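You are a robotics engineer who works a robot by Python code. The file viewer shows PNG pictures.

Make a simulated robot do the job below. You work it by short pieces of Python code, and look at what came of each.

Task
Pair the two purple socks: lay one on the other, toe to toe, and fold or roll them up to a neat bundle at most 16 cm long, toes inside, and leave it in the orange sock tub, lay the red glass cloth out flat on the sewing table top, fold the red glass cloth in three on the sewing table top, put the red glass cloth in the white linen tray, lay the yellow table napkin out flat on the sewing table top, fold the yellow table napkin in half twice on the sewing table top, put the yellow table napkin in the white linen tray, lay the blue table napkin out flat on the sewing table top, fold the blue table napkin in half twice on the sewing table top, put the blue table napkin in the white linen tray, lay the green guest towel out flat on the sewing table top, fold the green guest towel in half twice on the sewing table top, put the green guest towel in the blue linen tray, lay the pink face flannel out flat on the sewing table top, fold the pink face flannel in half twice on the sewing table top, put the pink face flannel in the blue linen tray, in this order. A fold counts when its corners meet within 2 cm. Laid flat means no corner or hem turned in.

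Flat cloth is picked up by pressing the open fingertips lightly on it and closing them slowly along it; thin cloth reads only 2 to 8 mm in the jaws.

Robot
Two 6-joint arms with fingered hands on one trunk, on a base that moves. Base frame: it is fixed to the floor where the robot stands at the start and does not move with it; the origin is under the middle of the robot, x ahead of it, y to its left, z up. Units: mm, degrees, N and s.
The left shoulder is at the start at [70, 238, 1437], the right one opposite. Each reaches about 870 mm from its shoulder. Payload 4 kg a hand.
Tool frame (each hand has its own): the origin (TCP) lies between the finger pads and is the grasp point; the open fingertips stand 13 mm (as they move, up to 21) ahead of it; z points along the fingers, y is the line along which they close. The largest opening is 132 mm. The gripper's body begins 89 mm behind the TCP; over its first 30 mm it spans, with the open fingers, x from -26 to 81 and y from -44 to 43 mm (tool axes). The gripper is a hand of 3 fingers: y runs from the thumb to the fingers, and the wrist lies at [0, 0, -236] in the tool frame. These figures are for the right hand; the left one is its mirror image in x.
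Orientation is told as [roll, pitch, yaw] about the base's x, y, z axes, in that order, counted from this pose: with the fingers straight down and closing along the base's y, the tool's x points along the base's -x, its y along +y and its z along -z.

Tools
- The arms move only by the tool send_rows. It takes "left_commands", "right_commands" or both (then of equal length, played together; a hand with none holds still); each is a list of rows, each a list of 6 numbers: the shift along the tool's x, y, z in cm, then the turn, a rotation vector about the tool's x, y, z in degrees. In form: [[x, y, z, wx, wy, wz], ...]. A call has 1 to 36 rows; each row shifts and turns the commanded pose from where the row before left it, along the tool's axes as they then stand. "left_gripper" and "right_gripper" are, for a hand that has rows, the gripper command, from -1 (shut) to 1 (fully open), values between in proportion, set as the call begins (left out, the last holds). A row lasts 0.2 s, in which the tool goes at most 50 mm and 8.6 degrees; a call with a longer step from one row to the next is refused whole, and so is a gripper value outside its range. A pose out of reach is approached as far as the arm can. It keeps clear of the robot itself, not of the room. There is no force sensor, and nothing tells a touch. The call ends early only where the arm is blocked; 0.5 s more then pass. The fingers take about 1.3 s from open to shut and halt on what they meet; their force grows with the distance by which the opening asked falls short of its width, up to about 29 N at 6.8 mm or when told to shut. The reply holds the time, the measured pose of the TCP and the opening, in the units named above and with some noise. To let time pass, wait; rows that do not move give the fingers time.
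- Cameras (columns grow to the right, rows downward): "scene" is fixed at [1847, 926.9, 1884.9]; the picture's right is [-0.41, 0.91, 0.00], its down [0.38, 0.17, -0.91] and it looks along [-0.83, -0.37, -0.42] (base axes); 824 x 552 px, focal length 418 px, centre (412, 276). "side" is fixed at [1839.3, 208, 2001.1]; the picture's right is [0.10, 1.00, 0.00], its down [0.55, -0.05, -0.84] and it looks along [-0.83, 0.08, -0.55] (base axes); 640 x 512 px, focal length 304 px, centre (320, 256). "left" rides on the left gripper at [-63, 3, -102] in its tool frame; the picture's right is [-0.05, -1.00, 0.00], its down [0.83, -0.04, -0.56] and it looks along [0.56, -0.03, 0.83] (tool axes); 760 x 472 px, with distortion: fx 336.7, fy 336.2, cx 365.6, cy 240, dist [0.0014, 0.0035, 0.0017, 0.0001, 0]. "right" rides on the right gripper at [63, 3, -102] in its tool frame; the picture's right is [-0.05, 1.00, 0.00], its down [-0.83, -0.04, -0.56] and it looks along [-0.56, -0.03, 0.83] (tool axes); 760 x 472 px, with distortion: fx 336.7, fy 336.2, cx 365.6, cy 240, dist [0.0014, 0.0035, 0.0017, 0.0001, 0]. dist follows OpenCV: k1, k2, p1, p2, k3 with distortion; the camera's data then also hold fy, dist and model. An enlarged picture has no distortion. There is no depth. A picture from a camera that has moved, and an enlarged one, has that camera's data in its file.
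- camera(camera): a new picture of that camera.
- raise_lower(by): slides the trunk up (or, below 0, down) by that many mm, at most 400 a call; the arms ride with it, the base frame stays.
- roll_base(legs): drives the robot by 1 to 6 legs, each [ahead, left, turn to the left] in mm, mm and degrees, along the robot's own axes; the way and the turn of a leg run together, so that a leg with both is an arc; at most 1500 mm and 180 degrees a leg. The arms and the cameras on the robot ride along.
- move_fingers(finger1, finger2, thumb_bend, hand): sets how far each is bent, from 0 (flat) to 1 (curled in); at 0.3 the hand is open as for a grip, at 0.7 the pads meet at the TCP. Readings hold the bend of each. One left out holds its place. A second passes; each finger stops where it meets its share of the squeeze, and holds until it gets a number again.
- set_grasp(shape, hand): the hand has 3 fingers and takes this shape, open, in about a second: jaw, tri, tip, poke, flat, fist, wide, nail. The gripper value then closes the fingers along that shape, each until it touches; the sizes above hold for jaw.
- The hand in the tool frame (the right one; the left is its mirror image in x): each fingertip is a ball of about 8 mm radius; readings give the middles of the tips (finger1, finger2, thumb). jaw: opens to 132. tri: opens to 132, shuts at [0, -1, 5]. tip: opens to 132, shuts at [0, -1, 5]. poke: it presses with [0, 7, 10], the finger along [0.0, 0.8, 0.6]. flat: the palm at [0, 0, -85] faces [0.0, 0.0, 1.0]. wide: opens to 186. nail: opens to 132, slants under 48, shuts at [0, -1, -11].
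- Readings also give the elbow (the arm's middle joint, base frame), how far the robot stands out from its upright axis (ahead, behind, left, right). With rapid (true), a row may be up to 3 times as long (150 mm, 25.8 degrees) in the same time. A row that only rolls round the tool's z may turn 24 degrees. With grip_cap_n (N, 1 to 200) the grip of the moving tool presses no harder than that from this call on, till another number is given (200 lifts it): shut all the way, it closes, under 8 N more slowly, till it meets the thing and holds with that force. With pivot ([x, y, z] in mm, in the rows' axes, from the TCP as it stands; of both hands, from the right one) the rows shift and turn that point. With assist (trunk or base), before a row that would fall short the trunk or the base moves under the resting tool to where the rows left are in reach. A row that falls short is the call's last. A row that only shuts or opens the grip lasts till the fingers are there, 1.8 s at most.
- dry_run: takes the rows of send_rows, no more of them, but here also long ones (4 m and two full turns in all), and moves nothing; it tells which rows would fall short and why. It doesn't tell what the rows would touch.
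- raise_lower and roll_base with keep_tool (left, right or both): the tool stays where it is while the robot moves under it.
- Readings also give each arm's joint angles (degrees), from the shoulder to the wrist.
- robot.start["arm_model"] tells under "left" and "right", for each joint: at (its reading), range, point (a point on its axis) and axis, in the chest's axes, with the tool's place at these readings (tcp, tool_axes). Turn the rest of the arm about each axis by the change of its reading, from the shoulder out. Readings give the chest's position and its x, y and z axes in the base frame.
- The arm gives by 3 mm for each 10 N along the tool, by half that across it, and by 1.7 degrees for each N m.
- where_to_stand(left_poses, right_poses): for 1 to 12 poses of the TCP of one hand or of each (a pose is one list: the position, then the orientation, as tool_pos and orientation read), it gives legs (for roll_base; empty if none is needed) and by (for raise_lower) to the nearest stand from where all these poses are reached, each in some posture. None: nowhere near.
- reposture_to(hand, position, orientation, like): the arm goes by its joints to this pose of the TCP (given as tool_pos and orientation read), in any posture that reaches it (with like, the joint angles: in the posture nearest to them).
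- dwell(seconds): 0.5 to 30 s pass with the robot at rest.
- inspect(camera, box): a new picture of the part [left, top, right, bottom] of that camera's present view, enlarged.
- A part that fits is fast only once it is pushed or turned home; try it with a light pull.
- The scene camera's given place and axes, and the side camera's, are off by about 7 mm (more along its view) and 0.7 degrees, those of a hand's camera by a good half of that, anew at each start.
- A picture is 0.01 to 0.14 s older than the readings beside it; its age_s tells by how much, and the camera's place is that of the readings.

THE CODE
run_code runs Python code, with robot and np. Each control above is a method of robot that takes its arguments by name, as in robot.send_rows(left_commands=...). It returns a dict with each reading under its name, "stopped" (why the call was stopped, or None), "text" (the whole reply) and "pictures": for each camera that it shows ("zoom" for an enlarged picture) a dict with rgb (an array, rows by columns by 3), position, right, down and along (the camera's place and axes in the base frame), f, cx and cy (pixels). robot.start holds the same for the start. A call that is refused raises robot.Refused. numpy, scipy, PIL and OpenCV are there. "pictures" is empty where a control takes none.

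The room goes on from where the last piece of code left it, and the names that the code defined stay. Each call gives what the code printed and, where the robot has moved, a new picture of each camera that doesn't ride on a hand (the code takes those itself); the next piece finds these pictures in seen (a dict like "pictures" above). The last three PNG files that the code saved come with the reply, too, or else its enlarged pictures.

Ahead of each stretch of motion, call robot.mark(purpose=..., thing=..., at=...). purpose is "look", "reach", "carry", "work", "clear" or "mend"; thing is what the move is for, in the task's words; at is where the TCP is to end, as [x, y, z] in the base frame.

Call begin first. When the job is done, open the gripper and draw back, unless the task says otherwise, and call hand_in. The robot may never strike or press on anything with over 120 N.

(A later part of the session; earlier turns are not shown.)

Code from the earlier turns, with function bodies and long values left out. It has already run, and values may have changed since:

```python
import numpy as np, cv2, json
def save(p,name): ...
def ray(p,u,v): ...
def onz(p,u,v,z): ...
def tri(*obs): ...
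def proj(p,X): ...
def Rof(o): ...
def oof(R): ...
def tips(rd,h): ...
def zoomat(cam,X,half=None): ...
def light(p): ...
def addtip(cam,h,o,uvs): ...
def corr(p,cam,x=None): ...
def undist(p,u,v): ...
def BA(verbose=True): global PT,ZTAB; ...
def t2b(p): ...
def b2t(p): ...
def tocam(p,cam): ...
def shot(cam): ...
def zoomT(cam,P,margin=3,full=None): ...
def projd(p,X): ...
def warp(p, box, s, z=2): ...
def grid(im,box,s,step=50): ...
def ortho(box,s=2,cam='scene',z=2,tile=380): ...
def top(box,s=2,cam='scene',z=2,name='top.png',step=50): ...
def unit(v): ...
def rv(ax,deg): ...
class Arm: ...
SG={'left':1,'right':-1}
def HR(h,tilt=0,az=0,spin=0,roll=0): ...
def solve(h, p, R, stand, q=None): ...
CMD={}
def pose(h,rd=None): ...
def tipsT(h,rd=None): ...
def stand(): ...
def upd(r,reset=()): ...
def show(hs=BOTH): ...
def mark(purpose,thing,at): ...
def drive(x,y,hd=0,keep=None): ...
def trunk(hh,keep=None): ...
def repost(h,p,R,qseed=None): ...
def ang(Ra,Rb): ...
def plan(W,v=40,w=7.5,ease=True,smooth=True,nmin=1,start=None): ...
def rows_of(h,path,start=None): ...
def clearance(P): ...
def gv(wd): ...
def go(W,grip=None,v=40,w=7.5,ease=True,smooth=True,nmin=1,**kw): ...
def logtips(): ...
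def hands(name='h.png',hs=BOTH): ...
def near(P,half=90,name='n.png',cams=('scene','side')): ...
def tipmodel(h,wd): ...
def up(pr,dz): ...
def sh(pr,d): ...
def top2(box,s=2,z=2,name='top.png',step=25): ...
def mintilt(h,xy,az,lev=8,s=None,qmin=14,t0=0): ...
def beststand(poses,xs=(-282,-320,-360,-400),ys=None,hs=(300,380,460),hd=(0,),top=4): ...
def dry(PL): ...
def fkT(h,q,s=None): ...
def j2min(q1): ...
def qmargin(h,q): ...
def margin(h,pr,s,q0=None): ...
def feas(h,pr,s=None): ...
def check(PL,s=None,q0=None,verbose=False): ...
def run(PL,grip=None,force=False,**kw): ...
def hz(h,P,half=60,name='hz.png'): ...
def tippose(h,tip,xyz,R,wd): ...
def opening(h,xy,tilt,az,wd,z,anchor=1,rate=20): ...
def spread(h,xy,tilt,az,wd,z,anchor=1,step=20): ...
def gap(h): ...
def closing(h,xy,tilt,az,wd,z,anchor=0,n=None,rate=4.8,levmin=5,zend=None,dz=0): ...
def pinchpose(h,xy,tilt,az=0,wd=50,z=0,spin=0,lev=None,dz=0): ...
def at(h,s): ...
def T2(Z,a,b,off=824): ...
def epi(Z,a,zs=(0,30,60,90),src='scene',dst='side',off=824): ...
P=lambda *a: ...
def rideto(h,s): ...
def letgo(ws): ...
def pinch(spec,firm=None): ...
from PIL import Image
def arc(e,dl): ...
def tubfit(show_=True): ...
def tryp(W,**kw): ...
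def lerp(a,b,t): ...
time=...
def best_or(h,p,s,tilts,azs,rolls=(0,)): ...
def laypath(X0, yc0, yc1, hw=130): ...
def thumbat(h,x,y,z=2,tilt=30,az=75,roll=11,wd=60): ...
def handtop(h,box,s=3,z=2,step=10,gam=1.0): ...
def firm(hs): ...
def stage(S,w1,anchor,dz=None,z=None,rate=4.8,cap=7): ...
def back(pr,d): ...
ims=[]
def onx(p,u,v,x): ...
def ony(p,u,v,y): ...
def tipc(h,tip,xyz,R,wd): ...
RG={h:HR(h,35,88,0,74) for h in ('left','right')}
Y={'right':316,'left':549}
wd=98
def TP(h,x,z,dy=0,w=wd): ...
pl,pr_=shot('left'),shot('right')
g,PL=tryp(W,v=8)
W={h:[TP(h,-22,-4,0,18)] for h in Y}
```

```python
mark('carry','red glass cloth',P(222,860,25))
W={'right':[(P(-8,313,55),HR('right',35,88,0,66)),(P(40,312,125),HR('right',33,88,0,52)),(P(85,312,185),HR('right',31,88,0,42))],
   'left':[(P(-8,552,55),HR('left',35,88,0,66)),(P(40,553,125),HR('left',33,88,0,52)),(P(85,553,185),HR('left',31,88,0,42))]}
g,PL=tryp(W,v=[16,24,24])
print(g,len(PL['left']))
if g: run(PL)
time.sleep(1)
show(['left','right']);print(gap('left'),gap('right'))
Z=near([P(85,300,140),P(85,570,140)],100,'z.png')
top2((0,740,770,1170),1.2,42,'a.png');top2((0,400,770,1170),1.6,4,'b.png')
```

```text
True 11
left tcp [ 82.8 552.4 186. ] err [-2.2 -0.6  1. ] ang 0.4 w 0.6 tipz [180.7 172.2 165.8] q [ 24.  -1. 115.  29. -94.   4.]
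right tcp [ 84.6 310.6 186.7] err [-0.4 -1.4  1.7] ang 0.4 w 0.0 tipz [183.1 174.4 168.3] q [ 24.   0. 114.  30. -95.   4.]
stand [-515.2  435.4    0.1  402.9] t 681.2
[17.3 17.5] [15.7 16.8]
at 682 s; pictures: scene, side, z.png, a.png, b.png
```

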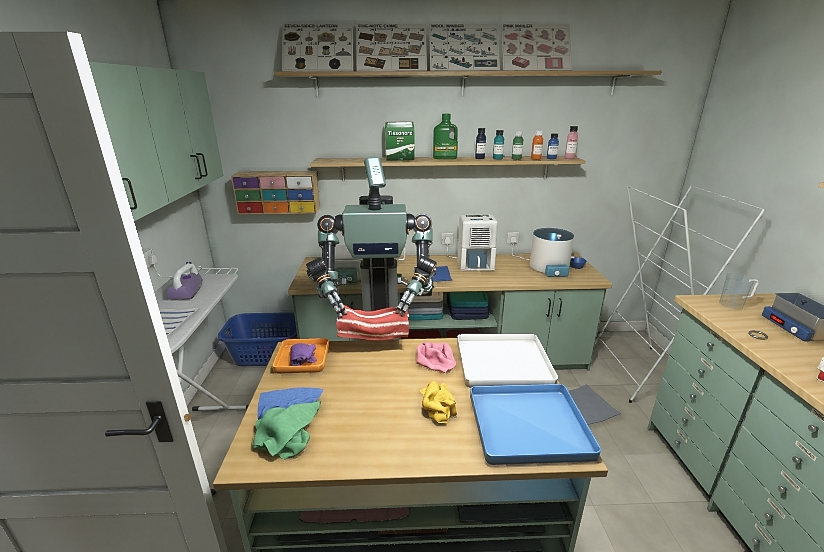

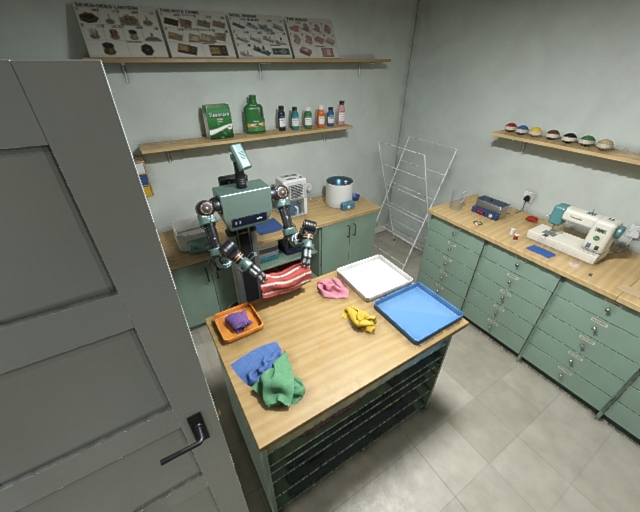

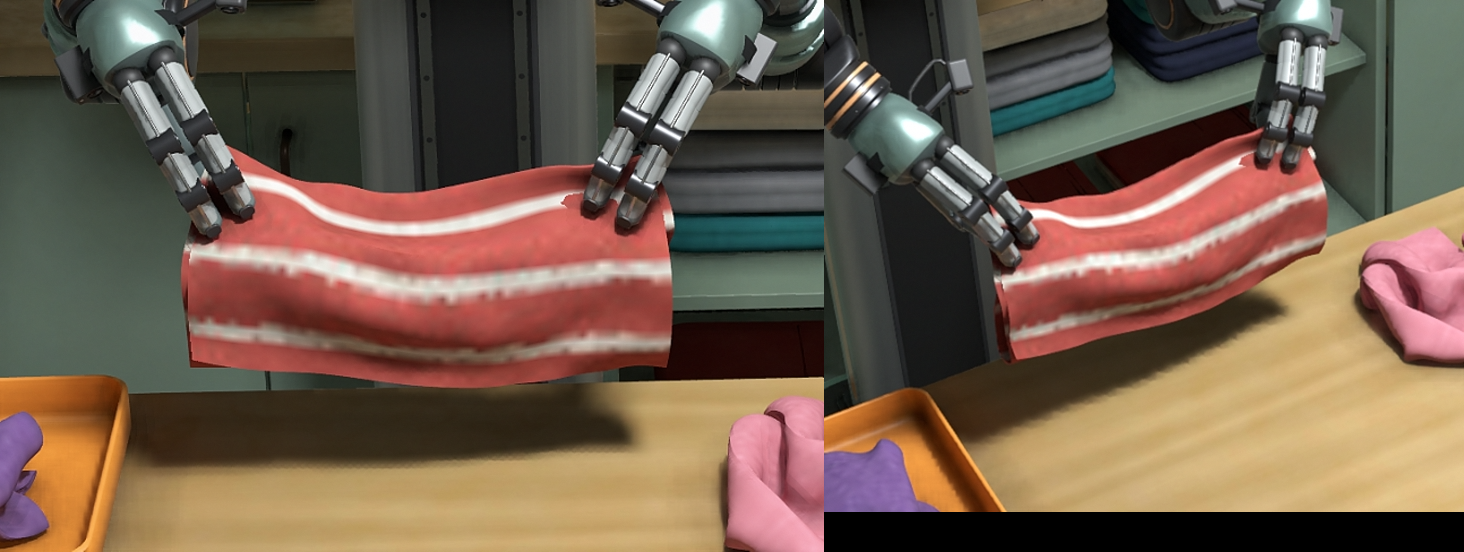

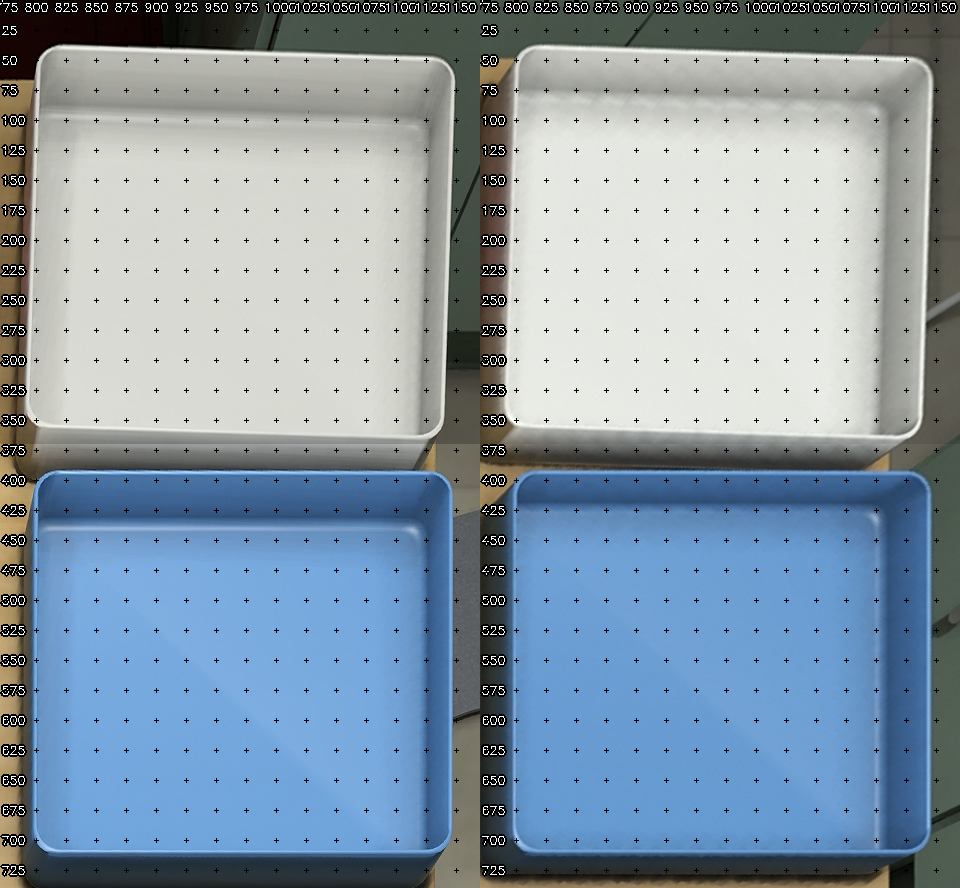

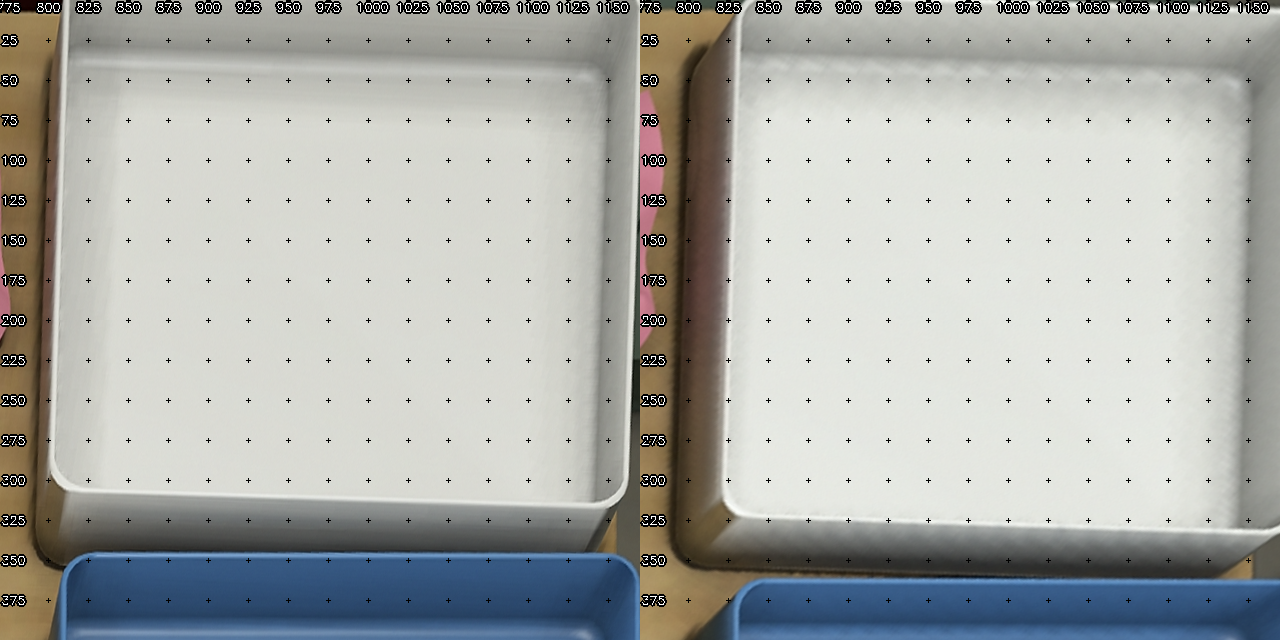

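```python
print(T2(Z,(190,366),(1013,361)),T2(Z,(668,365),(1325,251)),T2(Z,(450,387),(1190,315)))
s=stand()
for bx in (-310,-340,-380):
    ss=(bx,971,0,402)
    print(bx,[round(float(min(margin('right',(P(x,848,z),HR('right',t,88,0,r)),ss),margin('left',(P(x+6,1089,z),HR('left',t,88,0,r)),ss))),1) for x,z,t,r in ((290,185,31,42),(325,125,30,36),(240,28,28,50),(190,45,28,50))])
```

```text
(array([114.9, 288.3,  93.6]), [1.1, 1.1]) (array([107.9, 581.5,  80.8]), [0.3, 0.3]) (array([113.9, 446.3,  72.3]), [0.2, 0.2])
-310 [18.4, 22.2, 12.3, 10.1]
-340 [22.6, 25.0, 13.0, 11.3]
-380 [27.1, 29.5, 13.7, 12.5]
at 682 s; pictures: none, as the robot has not moved
```

```python
drive(-370,968,0);show(['left','right'])
c={h:CMD[h][0] for h in ('left','right')}
W={'right':[(P(300,846,165),HR('right',30,88,0,40)),(P(308,846,118),HR('right',30,88,0,42))],
   'left':[(P(306,1087,172),HR('left',30,88,0,40)),(P(316,1087,126),HR('left',30,88,0,42))]}
g,PL=tryp(W,v=[22,12])
if g: run(PL)
time.sleep(.6)
show(['left','right'])
Z=near([P(320,830,60),P(320,1110,60)],100,'z.png');hands(name='h.png')
```

```text
left tcp [ 233.5 1088.   184.8] err [0. 0. 0.] ang 0.0 w 0.6 tipz [179.5 171.1 164.6] q [ 24.  -0. 114.  29. -94.   4.]
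right tcp [231.3 846.3 185.2] err [0. 0. 0.] ang 0.0 w 0.0 tipz [181.6 172.9 166.8] q [ 24.   0. 114.  30. -94.   4.]
stand [-368.4  975.2   -0.8  402.8] t 685.9
left tcp [ 314.3 1086.2  126.9] err [-1.7 -0.8  0.9] ang 0.2 w 0.6 tipz [121.4 113.3 106.7] q [ 30.  -1.  92.  28. -80.  -3.]
right tcp [308.5 844.9 119.9] err [ 0.5 -1.1  1.9] ang 0.3 w 0.0 tipz [116.1 107.7 101.5] q [ 29.  -0.  92.  29. -80.  -5.]
stand [-367.1  975.4   -0.8  404.3] t 688.7
at 689 s; pictures: scene, side, z.png, h.png
```

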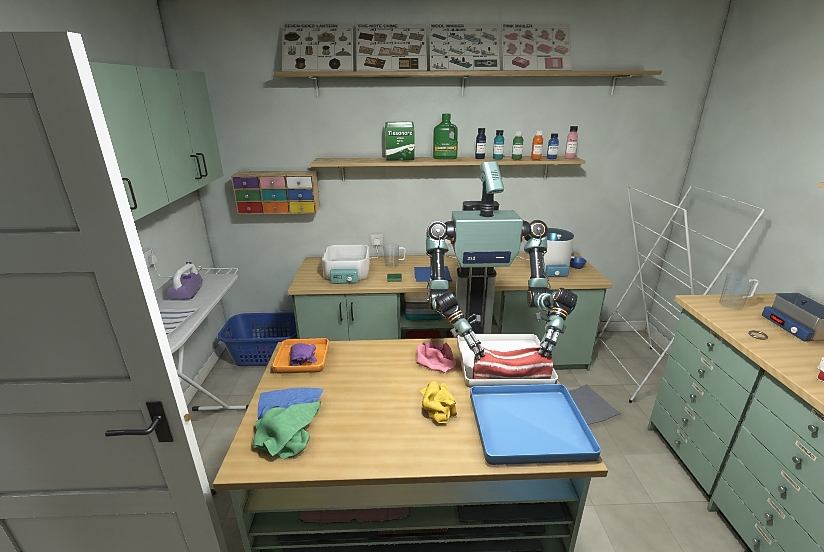

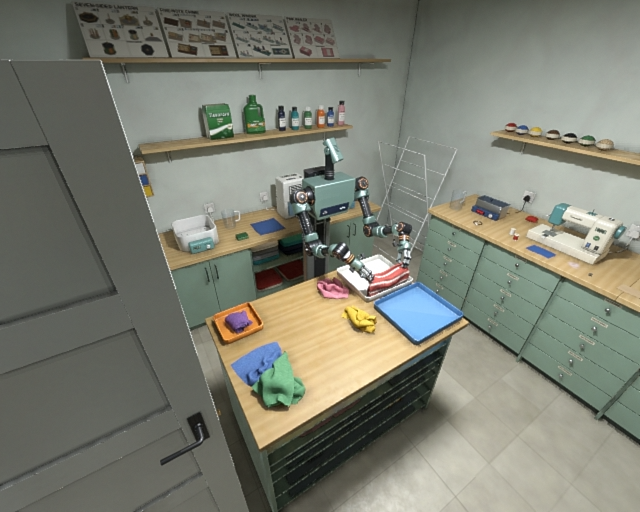

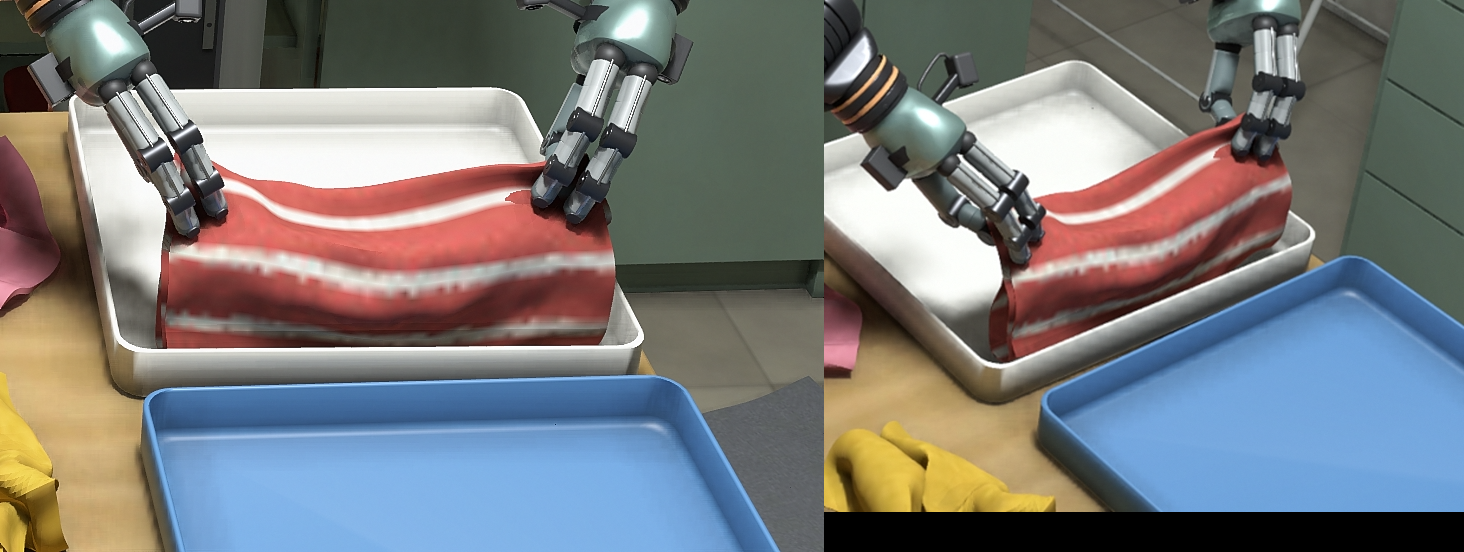

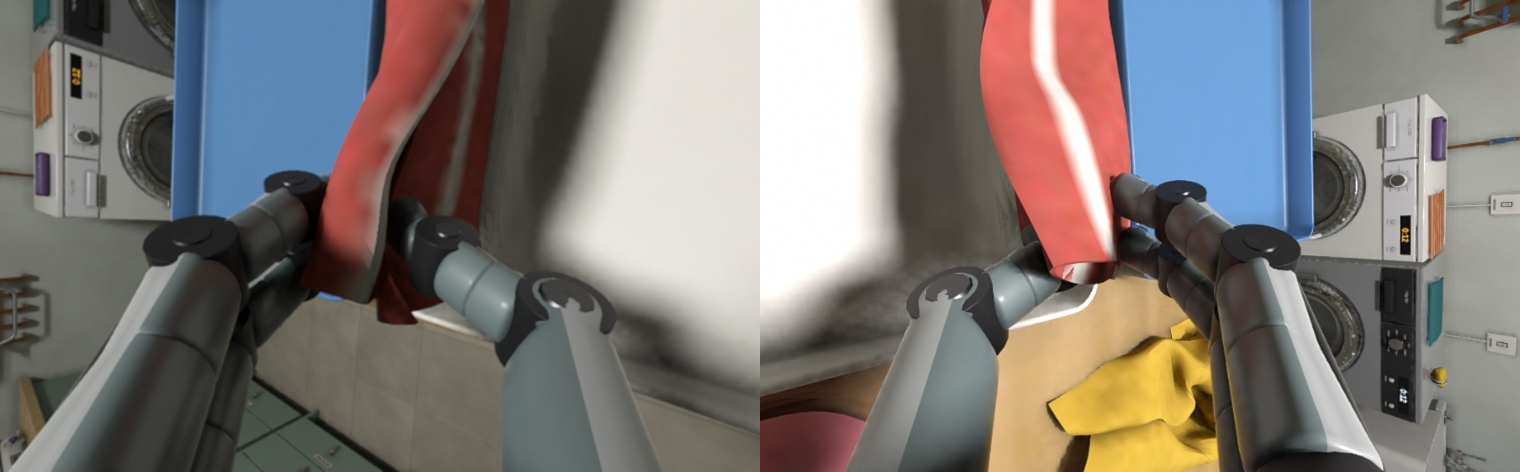

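```python
W={'right':[(P(297,846,97),HR('right',28,88,0,42)),(P(270,846,58),HR('right',24,88,0,44)),(P(238,846,29),HR('right',21,88,0,45))],
   'left':[(P(302,1087,101),HR('left',28,88,0,42)),(P(274,1087,60),HR('left',24,88,0,44)),(P(238,1087,29),HR('left',21,88,0,45))]}
g,PL=tryp(W,v=13)
print(g)
if g: run(PL)
time.sleep(.3)
show(['left','right'])
Z=near([P(270,830,30),P(270,1110,30)],100,'z.png');hands(name='h.png')
```

```text
True
left tcp [ 237.6 1086.9   31. ] err [-0.4 -0.1  2. ] ang 0.1 w 0.6 tipz [24.1 18.8 10.1] q [  8.  -9. 105.  13. -69.  -8.]
right tcp [238.4 842.9  29. ] err [ 0.4 -3.1  0. ] ang 0.2 w 0.0 tipz [23.9 18.2 10.2] q [  9.  -7. 104.  16. -69.  -9.]
stand [-367.6  974.7   -0.8  402.9] t 691.7
at 692 s; pictures: scene, side, z.png, h.png
```

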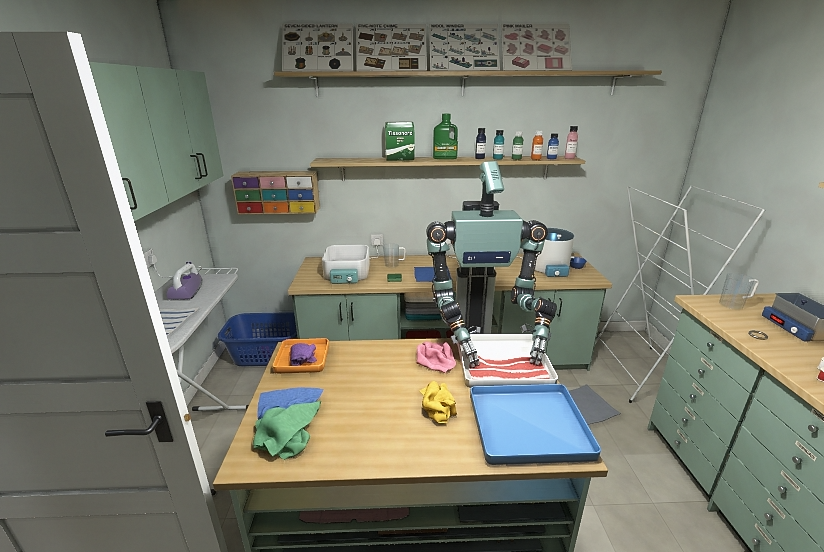

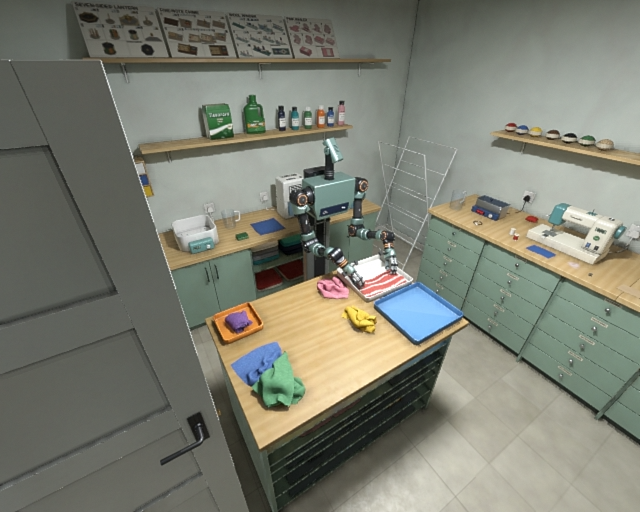

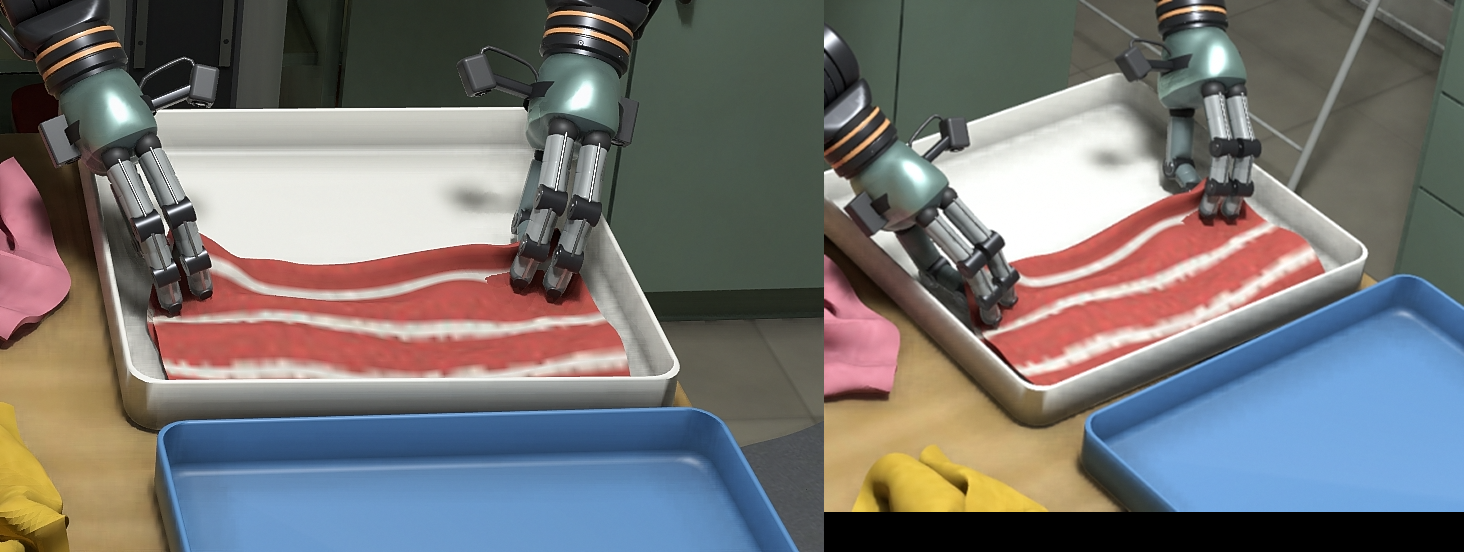

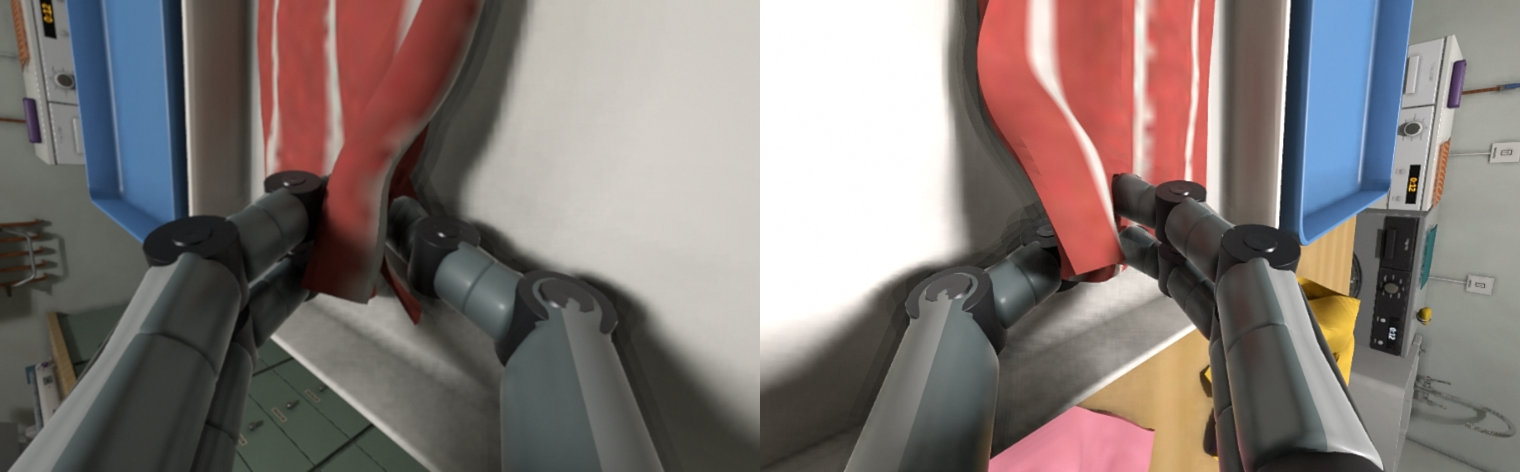

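```python
mark('clear','red glass cloth',P(170,846,95))
W={h:[sh(CMD[h],[2,0,9]),sh(CMD[h],[-22,0,11]),(CMD[h][0]+[-50,0,20],HR(h,24,88,0,42)),(CMD[h][0]+[-62,0,75],HR(h,28,88,0,30))] for h in ('left','right')}
g,PL=tryp(W,v=[4,10,14,22])
print(g)
if g: run(PL,grip={'left':32,'right':32},grip_cap_n=200)
time.sleep(1)
show(['left','right'])
Z=near([P(270,830,30),P(270,1110,30)],100,'z.png')
ims=[]
for h,box in (('right',(170,370,790,970)),('left',(170,370,970,1150))):
    ims+= [handtop(h,box,2.2,6,gam=.8),handtop(h,box,2.2,20,gam=.8)]
Image.fromarray(np.hstack(ims)).save('a.png');hands(name='h.png')
```

```text
True
Traceback (most recent call last):
  File "code269", line 5, in <module>
    if g: run(PL,grip={'left':32,'right':32},grip_cap_n=200)
          ~~~^^^^^^^^^^^^^^^^^^^^^^^^^^^^^^^^^^^^^^^^^^^^^^^
  File "code33", line 43, in run
    raise RuntimeError('short: '+' | '.join(l for l in r['text'].split('\n') if 'reach' in l or 'block' in l or 'stop' in l))
RuntimeError: short: left hand out of reach, approached as far as the arm can: row 5 (row 5: the arm would meet the robot's body; short by 5.0 mm and 0.0 degrees)
at 693 s; pictures: scene, side
```

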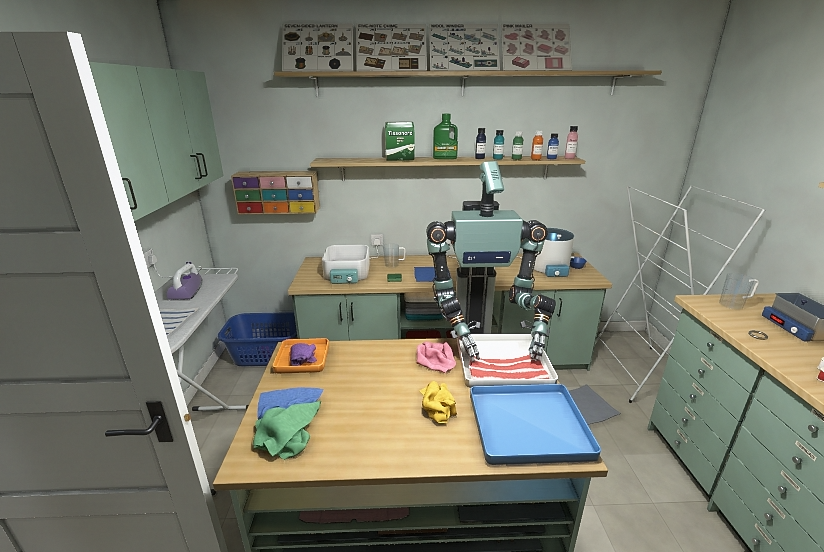

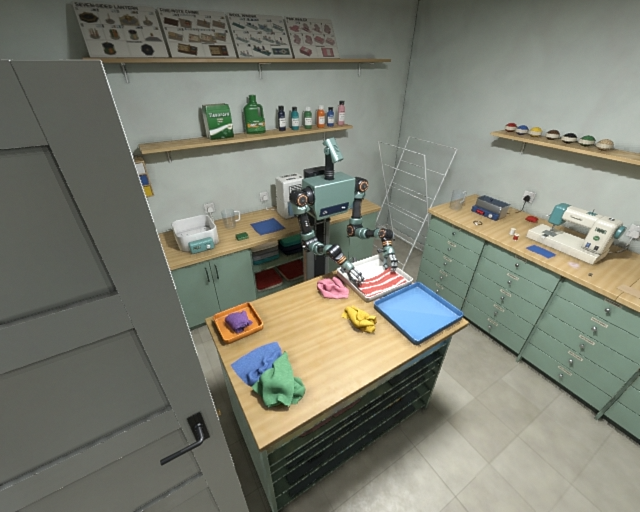

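```python
show(['left','right']);hands(name='b.png')
W={h:[(CMD[h][0]+[-16,0,7],HR(h,27,88,0,43)),(CMD[h][0]+[-28,0,68],HR(h,33,88,0,30))] for h in ('left','right')}
g,PL=tryp(W,v=[10,20])
print(g)
if g: run(PL)
time.sleep(1)
show(['left','right'])
ims=[]
for h,box in (('right',(170,370,790,970)),('left',(170,370,970,1150))):
    ims+= [handtop(h,box,2.2,6,gam=.8),handtop(h,box,2.2,20,gam=.8)]
Image.fromarray(np.hstack(ims)).save('a.png')
Z=near([P(270,830,30),P(270,1110,30)],100,'z.png')
```

```text
left tcp [ 223.9 1085.8   40.6] err [0. 0. 0.] ang 0.0 w 32.0 tipz [48.5 43.2 12.6] q [  6. -10. 109.  12. -72.  -8.]
right tcp [219.7 843.7  41.1] err [0. 0. 0.] ang 0.0 w 33.7 tipz [50.  43.9 11.9] q [  6.  -8. 109.  15. -72.  -9.]
stand [-367.6  974.7   -0.8  402.9] t 693.2
True
left tcp [ 195.8 1084.1  107.2] err [-0.1 -1.6 -1.4] ang 0.2 w 32.5 tipz [112.5 101.9  84.1] q [ 17.   1. 112.  33. -96.   7.]
right tcp [192.2 845.5 108.4] err [ 0.5  1.8 -0.7] ang 0.5 w 33.7 tipz [114.6 103.5  84. ] q [ 17.   2. 112.  35. -96.   6.]
stand [-367.3  974.7   -0.8  402.9] t 695.3
at 695 s; pictures: scene, side, b.png, a.png, z.png
```

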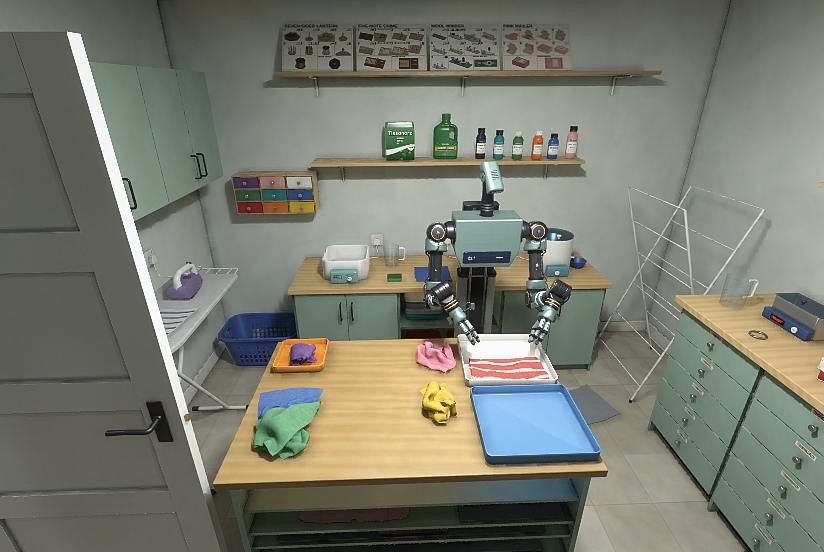

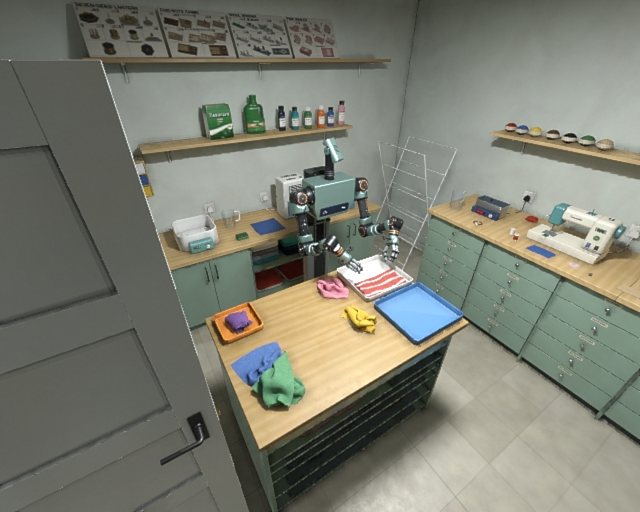

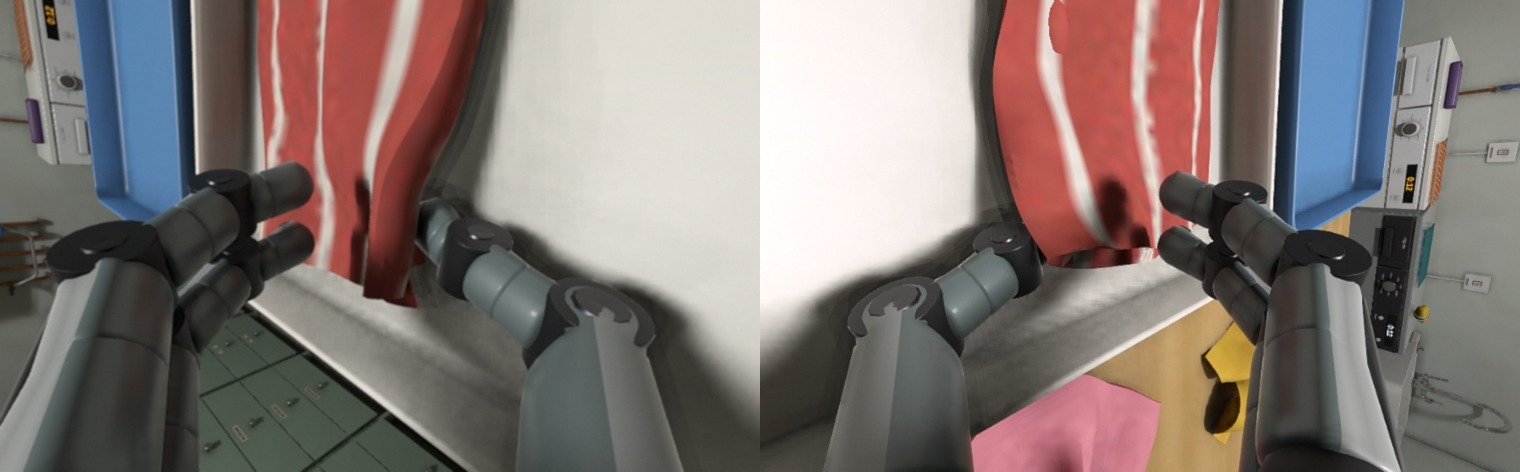

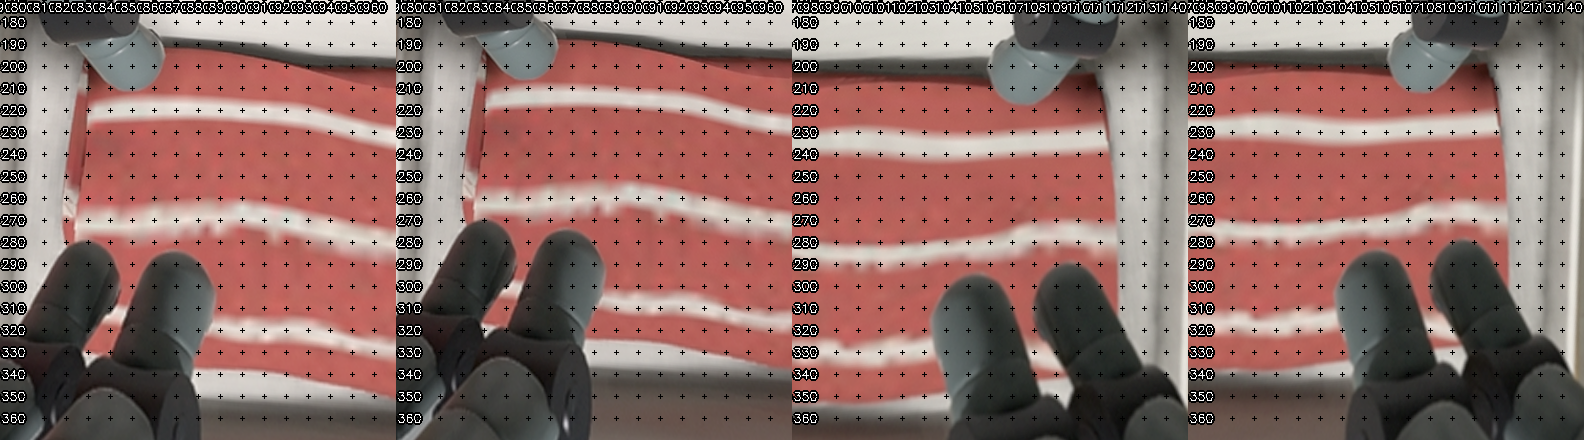

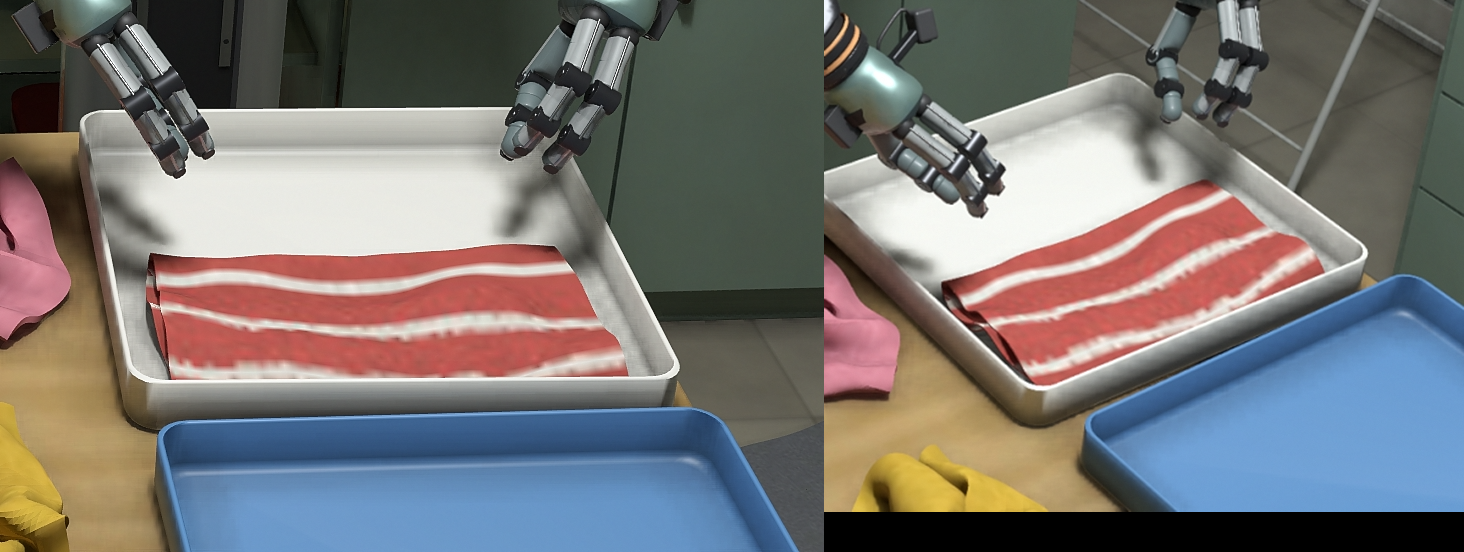

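```python
p=zoomT('side',np.array([[180,810,0],[350,810,0],[180,870,30],[350,870,30]],float),0);Image.fromarray(p['rgb']).save('a.png');ZS=p
r=robot.inspect(camera='right',box=[230,120,480,330]);Image.fromarray(r['pictures']['zoom']['rgb']).save('r.png')
top2((250,600,560,820),2.4,2,'b.png')
```

```text
at 695 s; pictures: a.png, r.png, b.png
```

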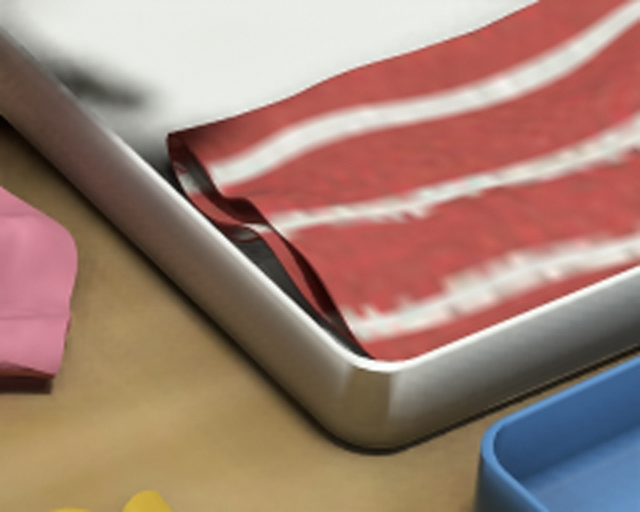

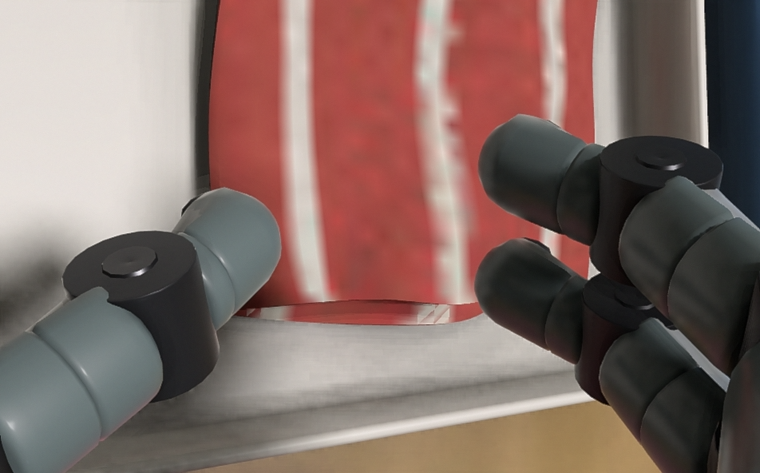

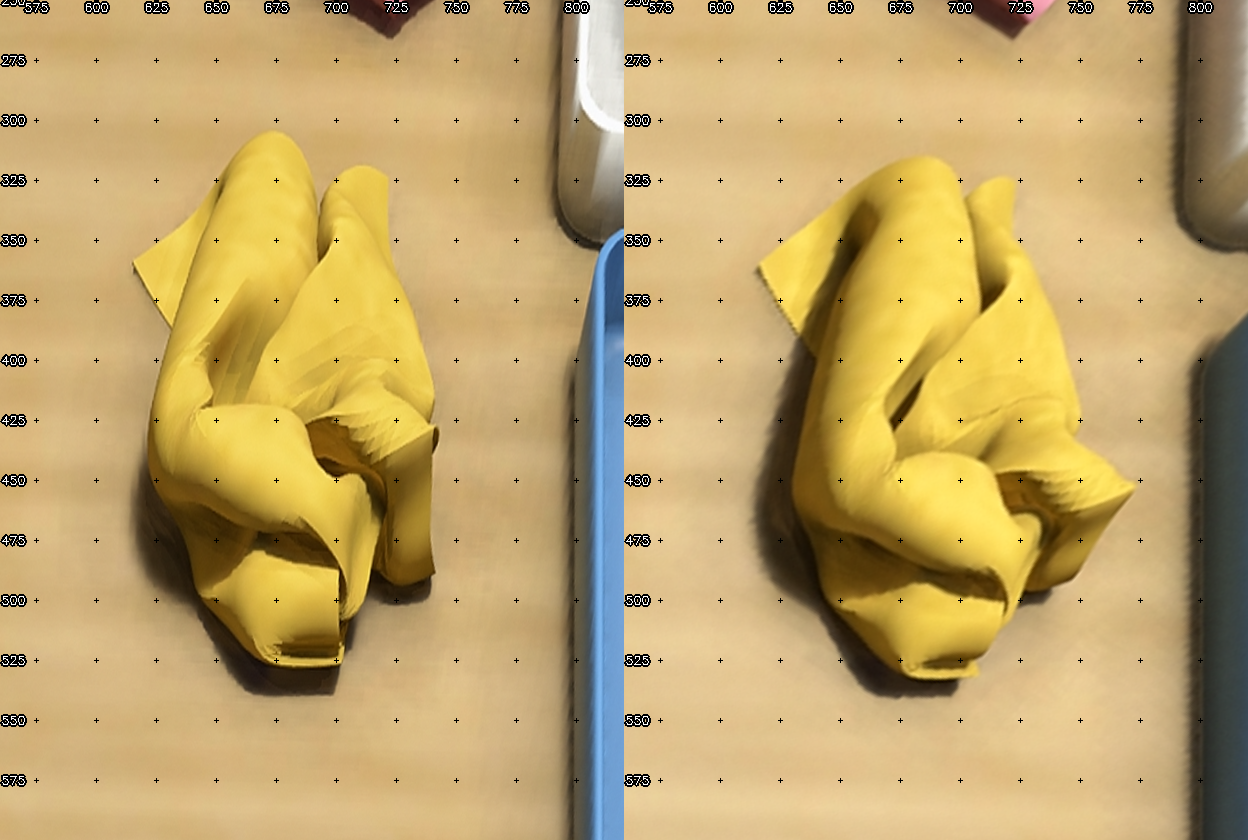

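```python
Z=near([P(350,640,20),P(520,730,30)],45,'z.png')
r=robot.inspect(camera='right',box=[0,0,760,472]);Image.fromarray(r['pictures']['zoom']['rgb']).save('r.png')
```

```text
at 695 s; pictures: z.png, r.png
```

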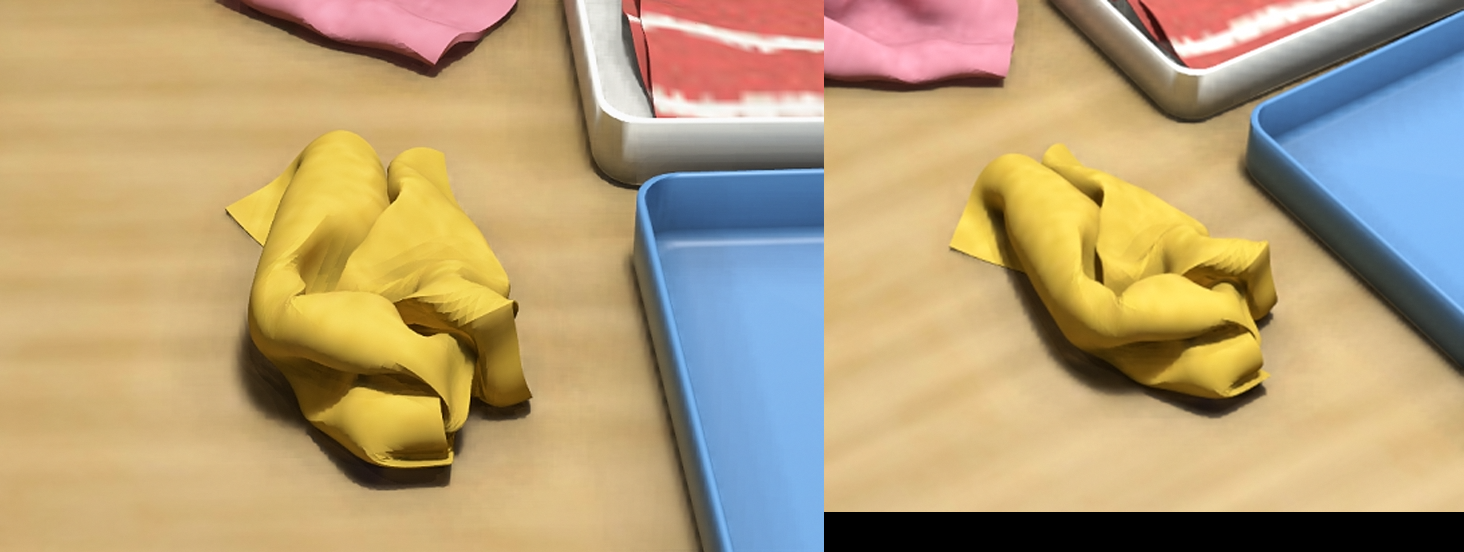

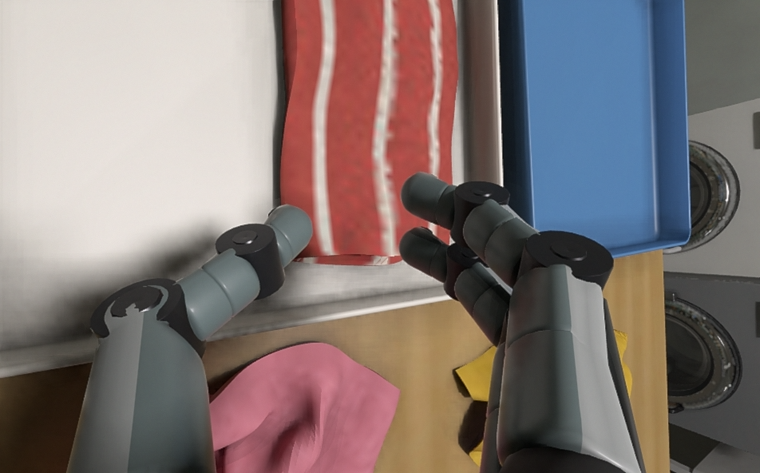

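```python
print(T2(Z,(340,131),(1005,155)))
for bx in (-400,-440,-470):
  for hh in (402,440):
    s=(bx,450,0,hh)
    print(bx,hh,[round(float(margin('left',pinchpose('left',(368,668),t,0,56,12),s)),1) for t in (25,35,45,55)],
      [round(float(margin('left',(P(x,470,z),HR('left',70,70,0,0)),s)),1) for x,z in ((180,480),(180,540),(240,540))],
      [round(float(margin('right',(P(200,450,z),HR('right',t,70,0,0)),s)),1) for z,t in ((180,100),(180,115),(240,115),(240,130))])
```

```text
(array([336.9, 670.7,  26.9]), [0.0, 0.0])
-400 402 [15.9, 25.7, 19.6, 15.5] [13.1, 11.8, 17.0] [15.1, 5.0, 11.0, 6.3]
-400 440 [9.2, 22.3, 20.0, 16.1] [14.4, 12.6, 17.6] [15.5, 5.0, 11.7, 7.7]
-440 402 [-8.1, 10.5, 21.2, 22.8] [16.4, 15.2, 21.1] [19.3, 5.0, 15.8, 7.7]
-440 440 [-17.2, 4.7, 15.2, 20.0] [17.5, 15.9, 21.5] [19.8, 5.0, 16.7, 7.7]
-470 402 [-32.8, -8.2, 3.5, 15.2] [19.0, 18.0, 21.8] [23.7, 5.0, 21.1, 7.7]
-470 440 [-41.9, -18.8, -21.2, -1.1] [20.0, 18.5, 24.9] [22.9, 2.1, 20.9, -4.9]
at 695 s; pictures: none, as the robot has not moved
```

```python
mark('reach','yellow table napkin',P(368,668,22))
drive(-440,450,0);show(['left','right'])
SL={'left':dict(xy=(366,668),tilt=40,az=4,wd=58,z=11)}
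a=at('left',SL['left'])
W={'left':[(P(230,620,125),HR('left',35,50,0,12)),(a[0]+[-35,0,55],a[1])]}
g,PL=tryp(W,v=[38,30])
print(g,len(PL['left']))
if g: run(PL,grip={'left':58})
show(['left']);print(tipsT('left'))
hands(hs=['left'],name='h.png')
Image.fromarray(np.hstack([handtop('left',(300,480,590,760),3,z) for z in (3,28)])).save('a.png')
```

```text
left tcp [123.5 553.1 106.9] err [0. 0. 0.] ang 0.0 w 32.5 tipz [112.2 101.6  83.8] q [ 17.   1. 112.  33. -96.   7.]
right tcp [121.4 314.7 107.6] err [0. 0. 0.] ang 0.0 w 33.7 tipz [113.8 102.7  83.2] q [ 17.   2. 111.  34. -96.   6.]
stand [-440.6  443.6   -0.5  403.8] t 698.9
True 13
left tcp [328.5 668.6  82.3] err [0.5 0.4 0.9] ang 0.2 w 57.3 tipz [82.8 67.4 66.6] q [ 42.  -2.  68.  -6. -70.  85.]
stand [-439.5  444.    -0.4  403.7] t 701.8
[[343.1 703.8  90.8]
 [324.6 707.5  75.4]
 [328.3 631.2  74.6]]
at 702 s; pictures: scene, side, h.png, a.png
```

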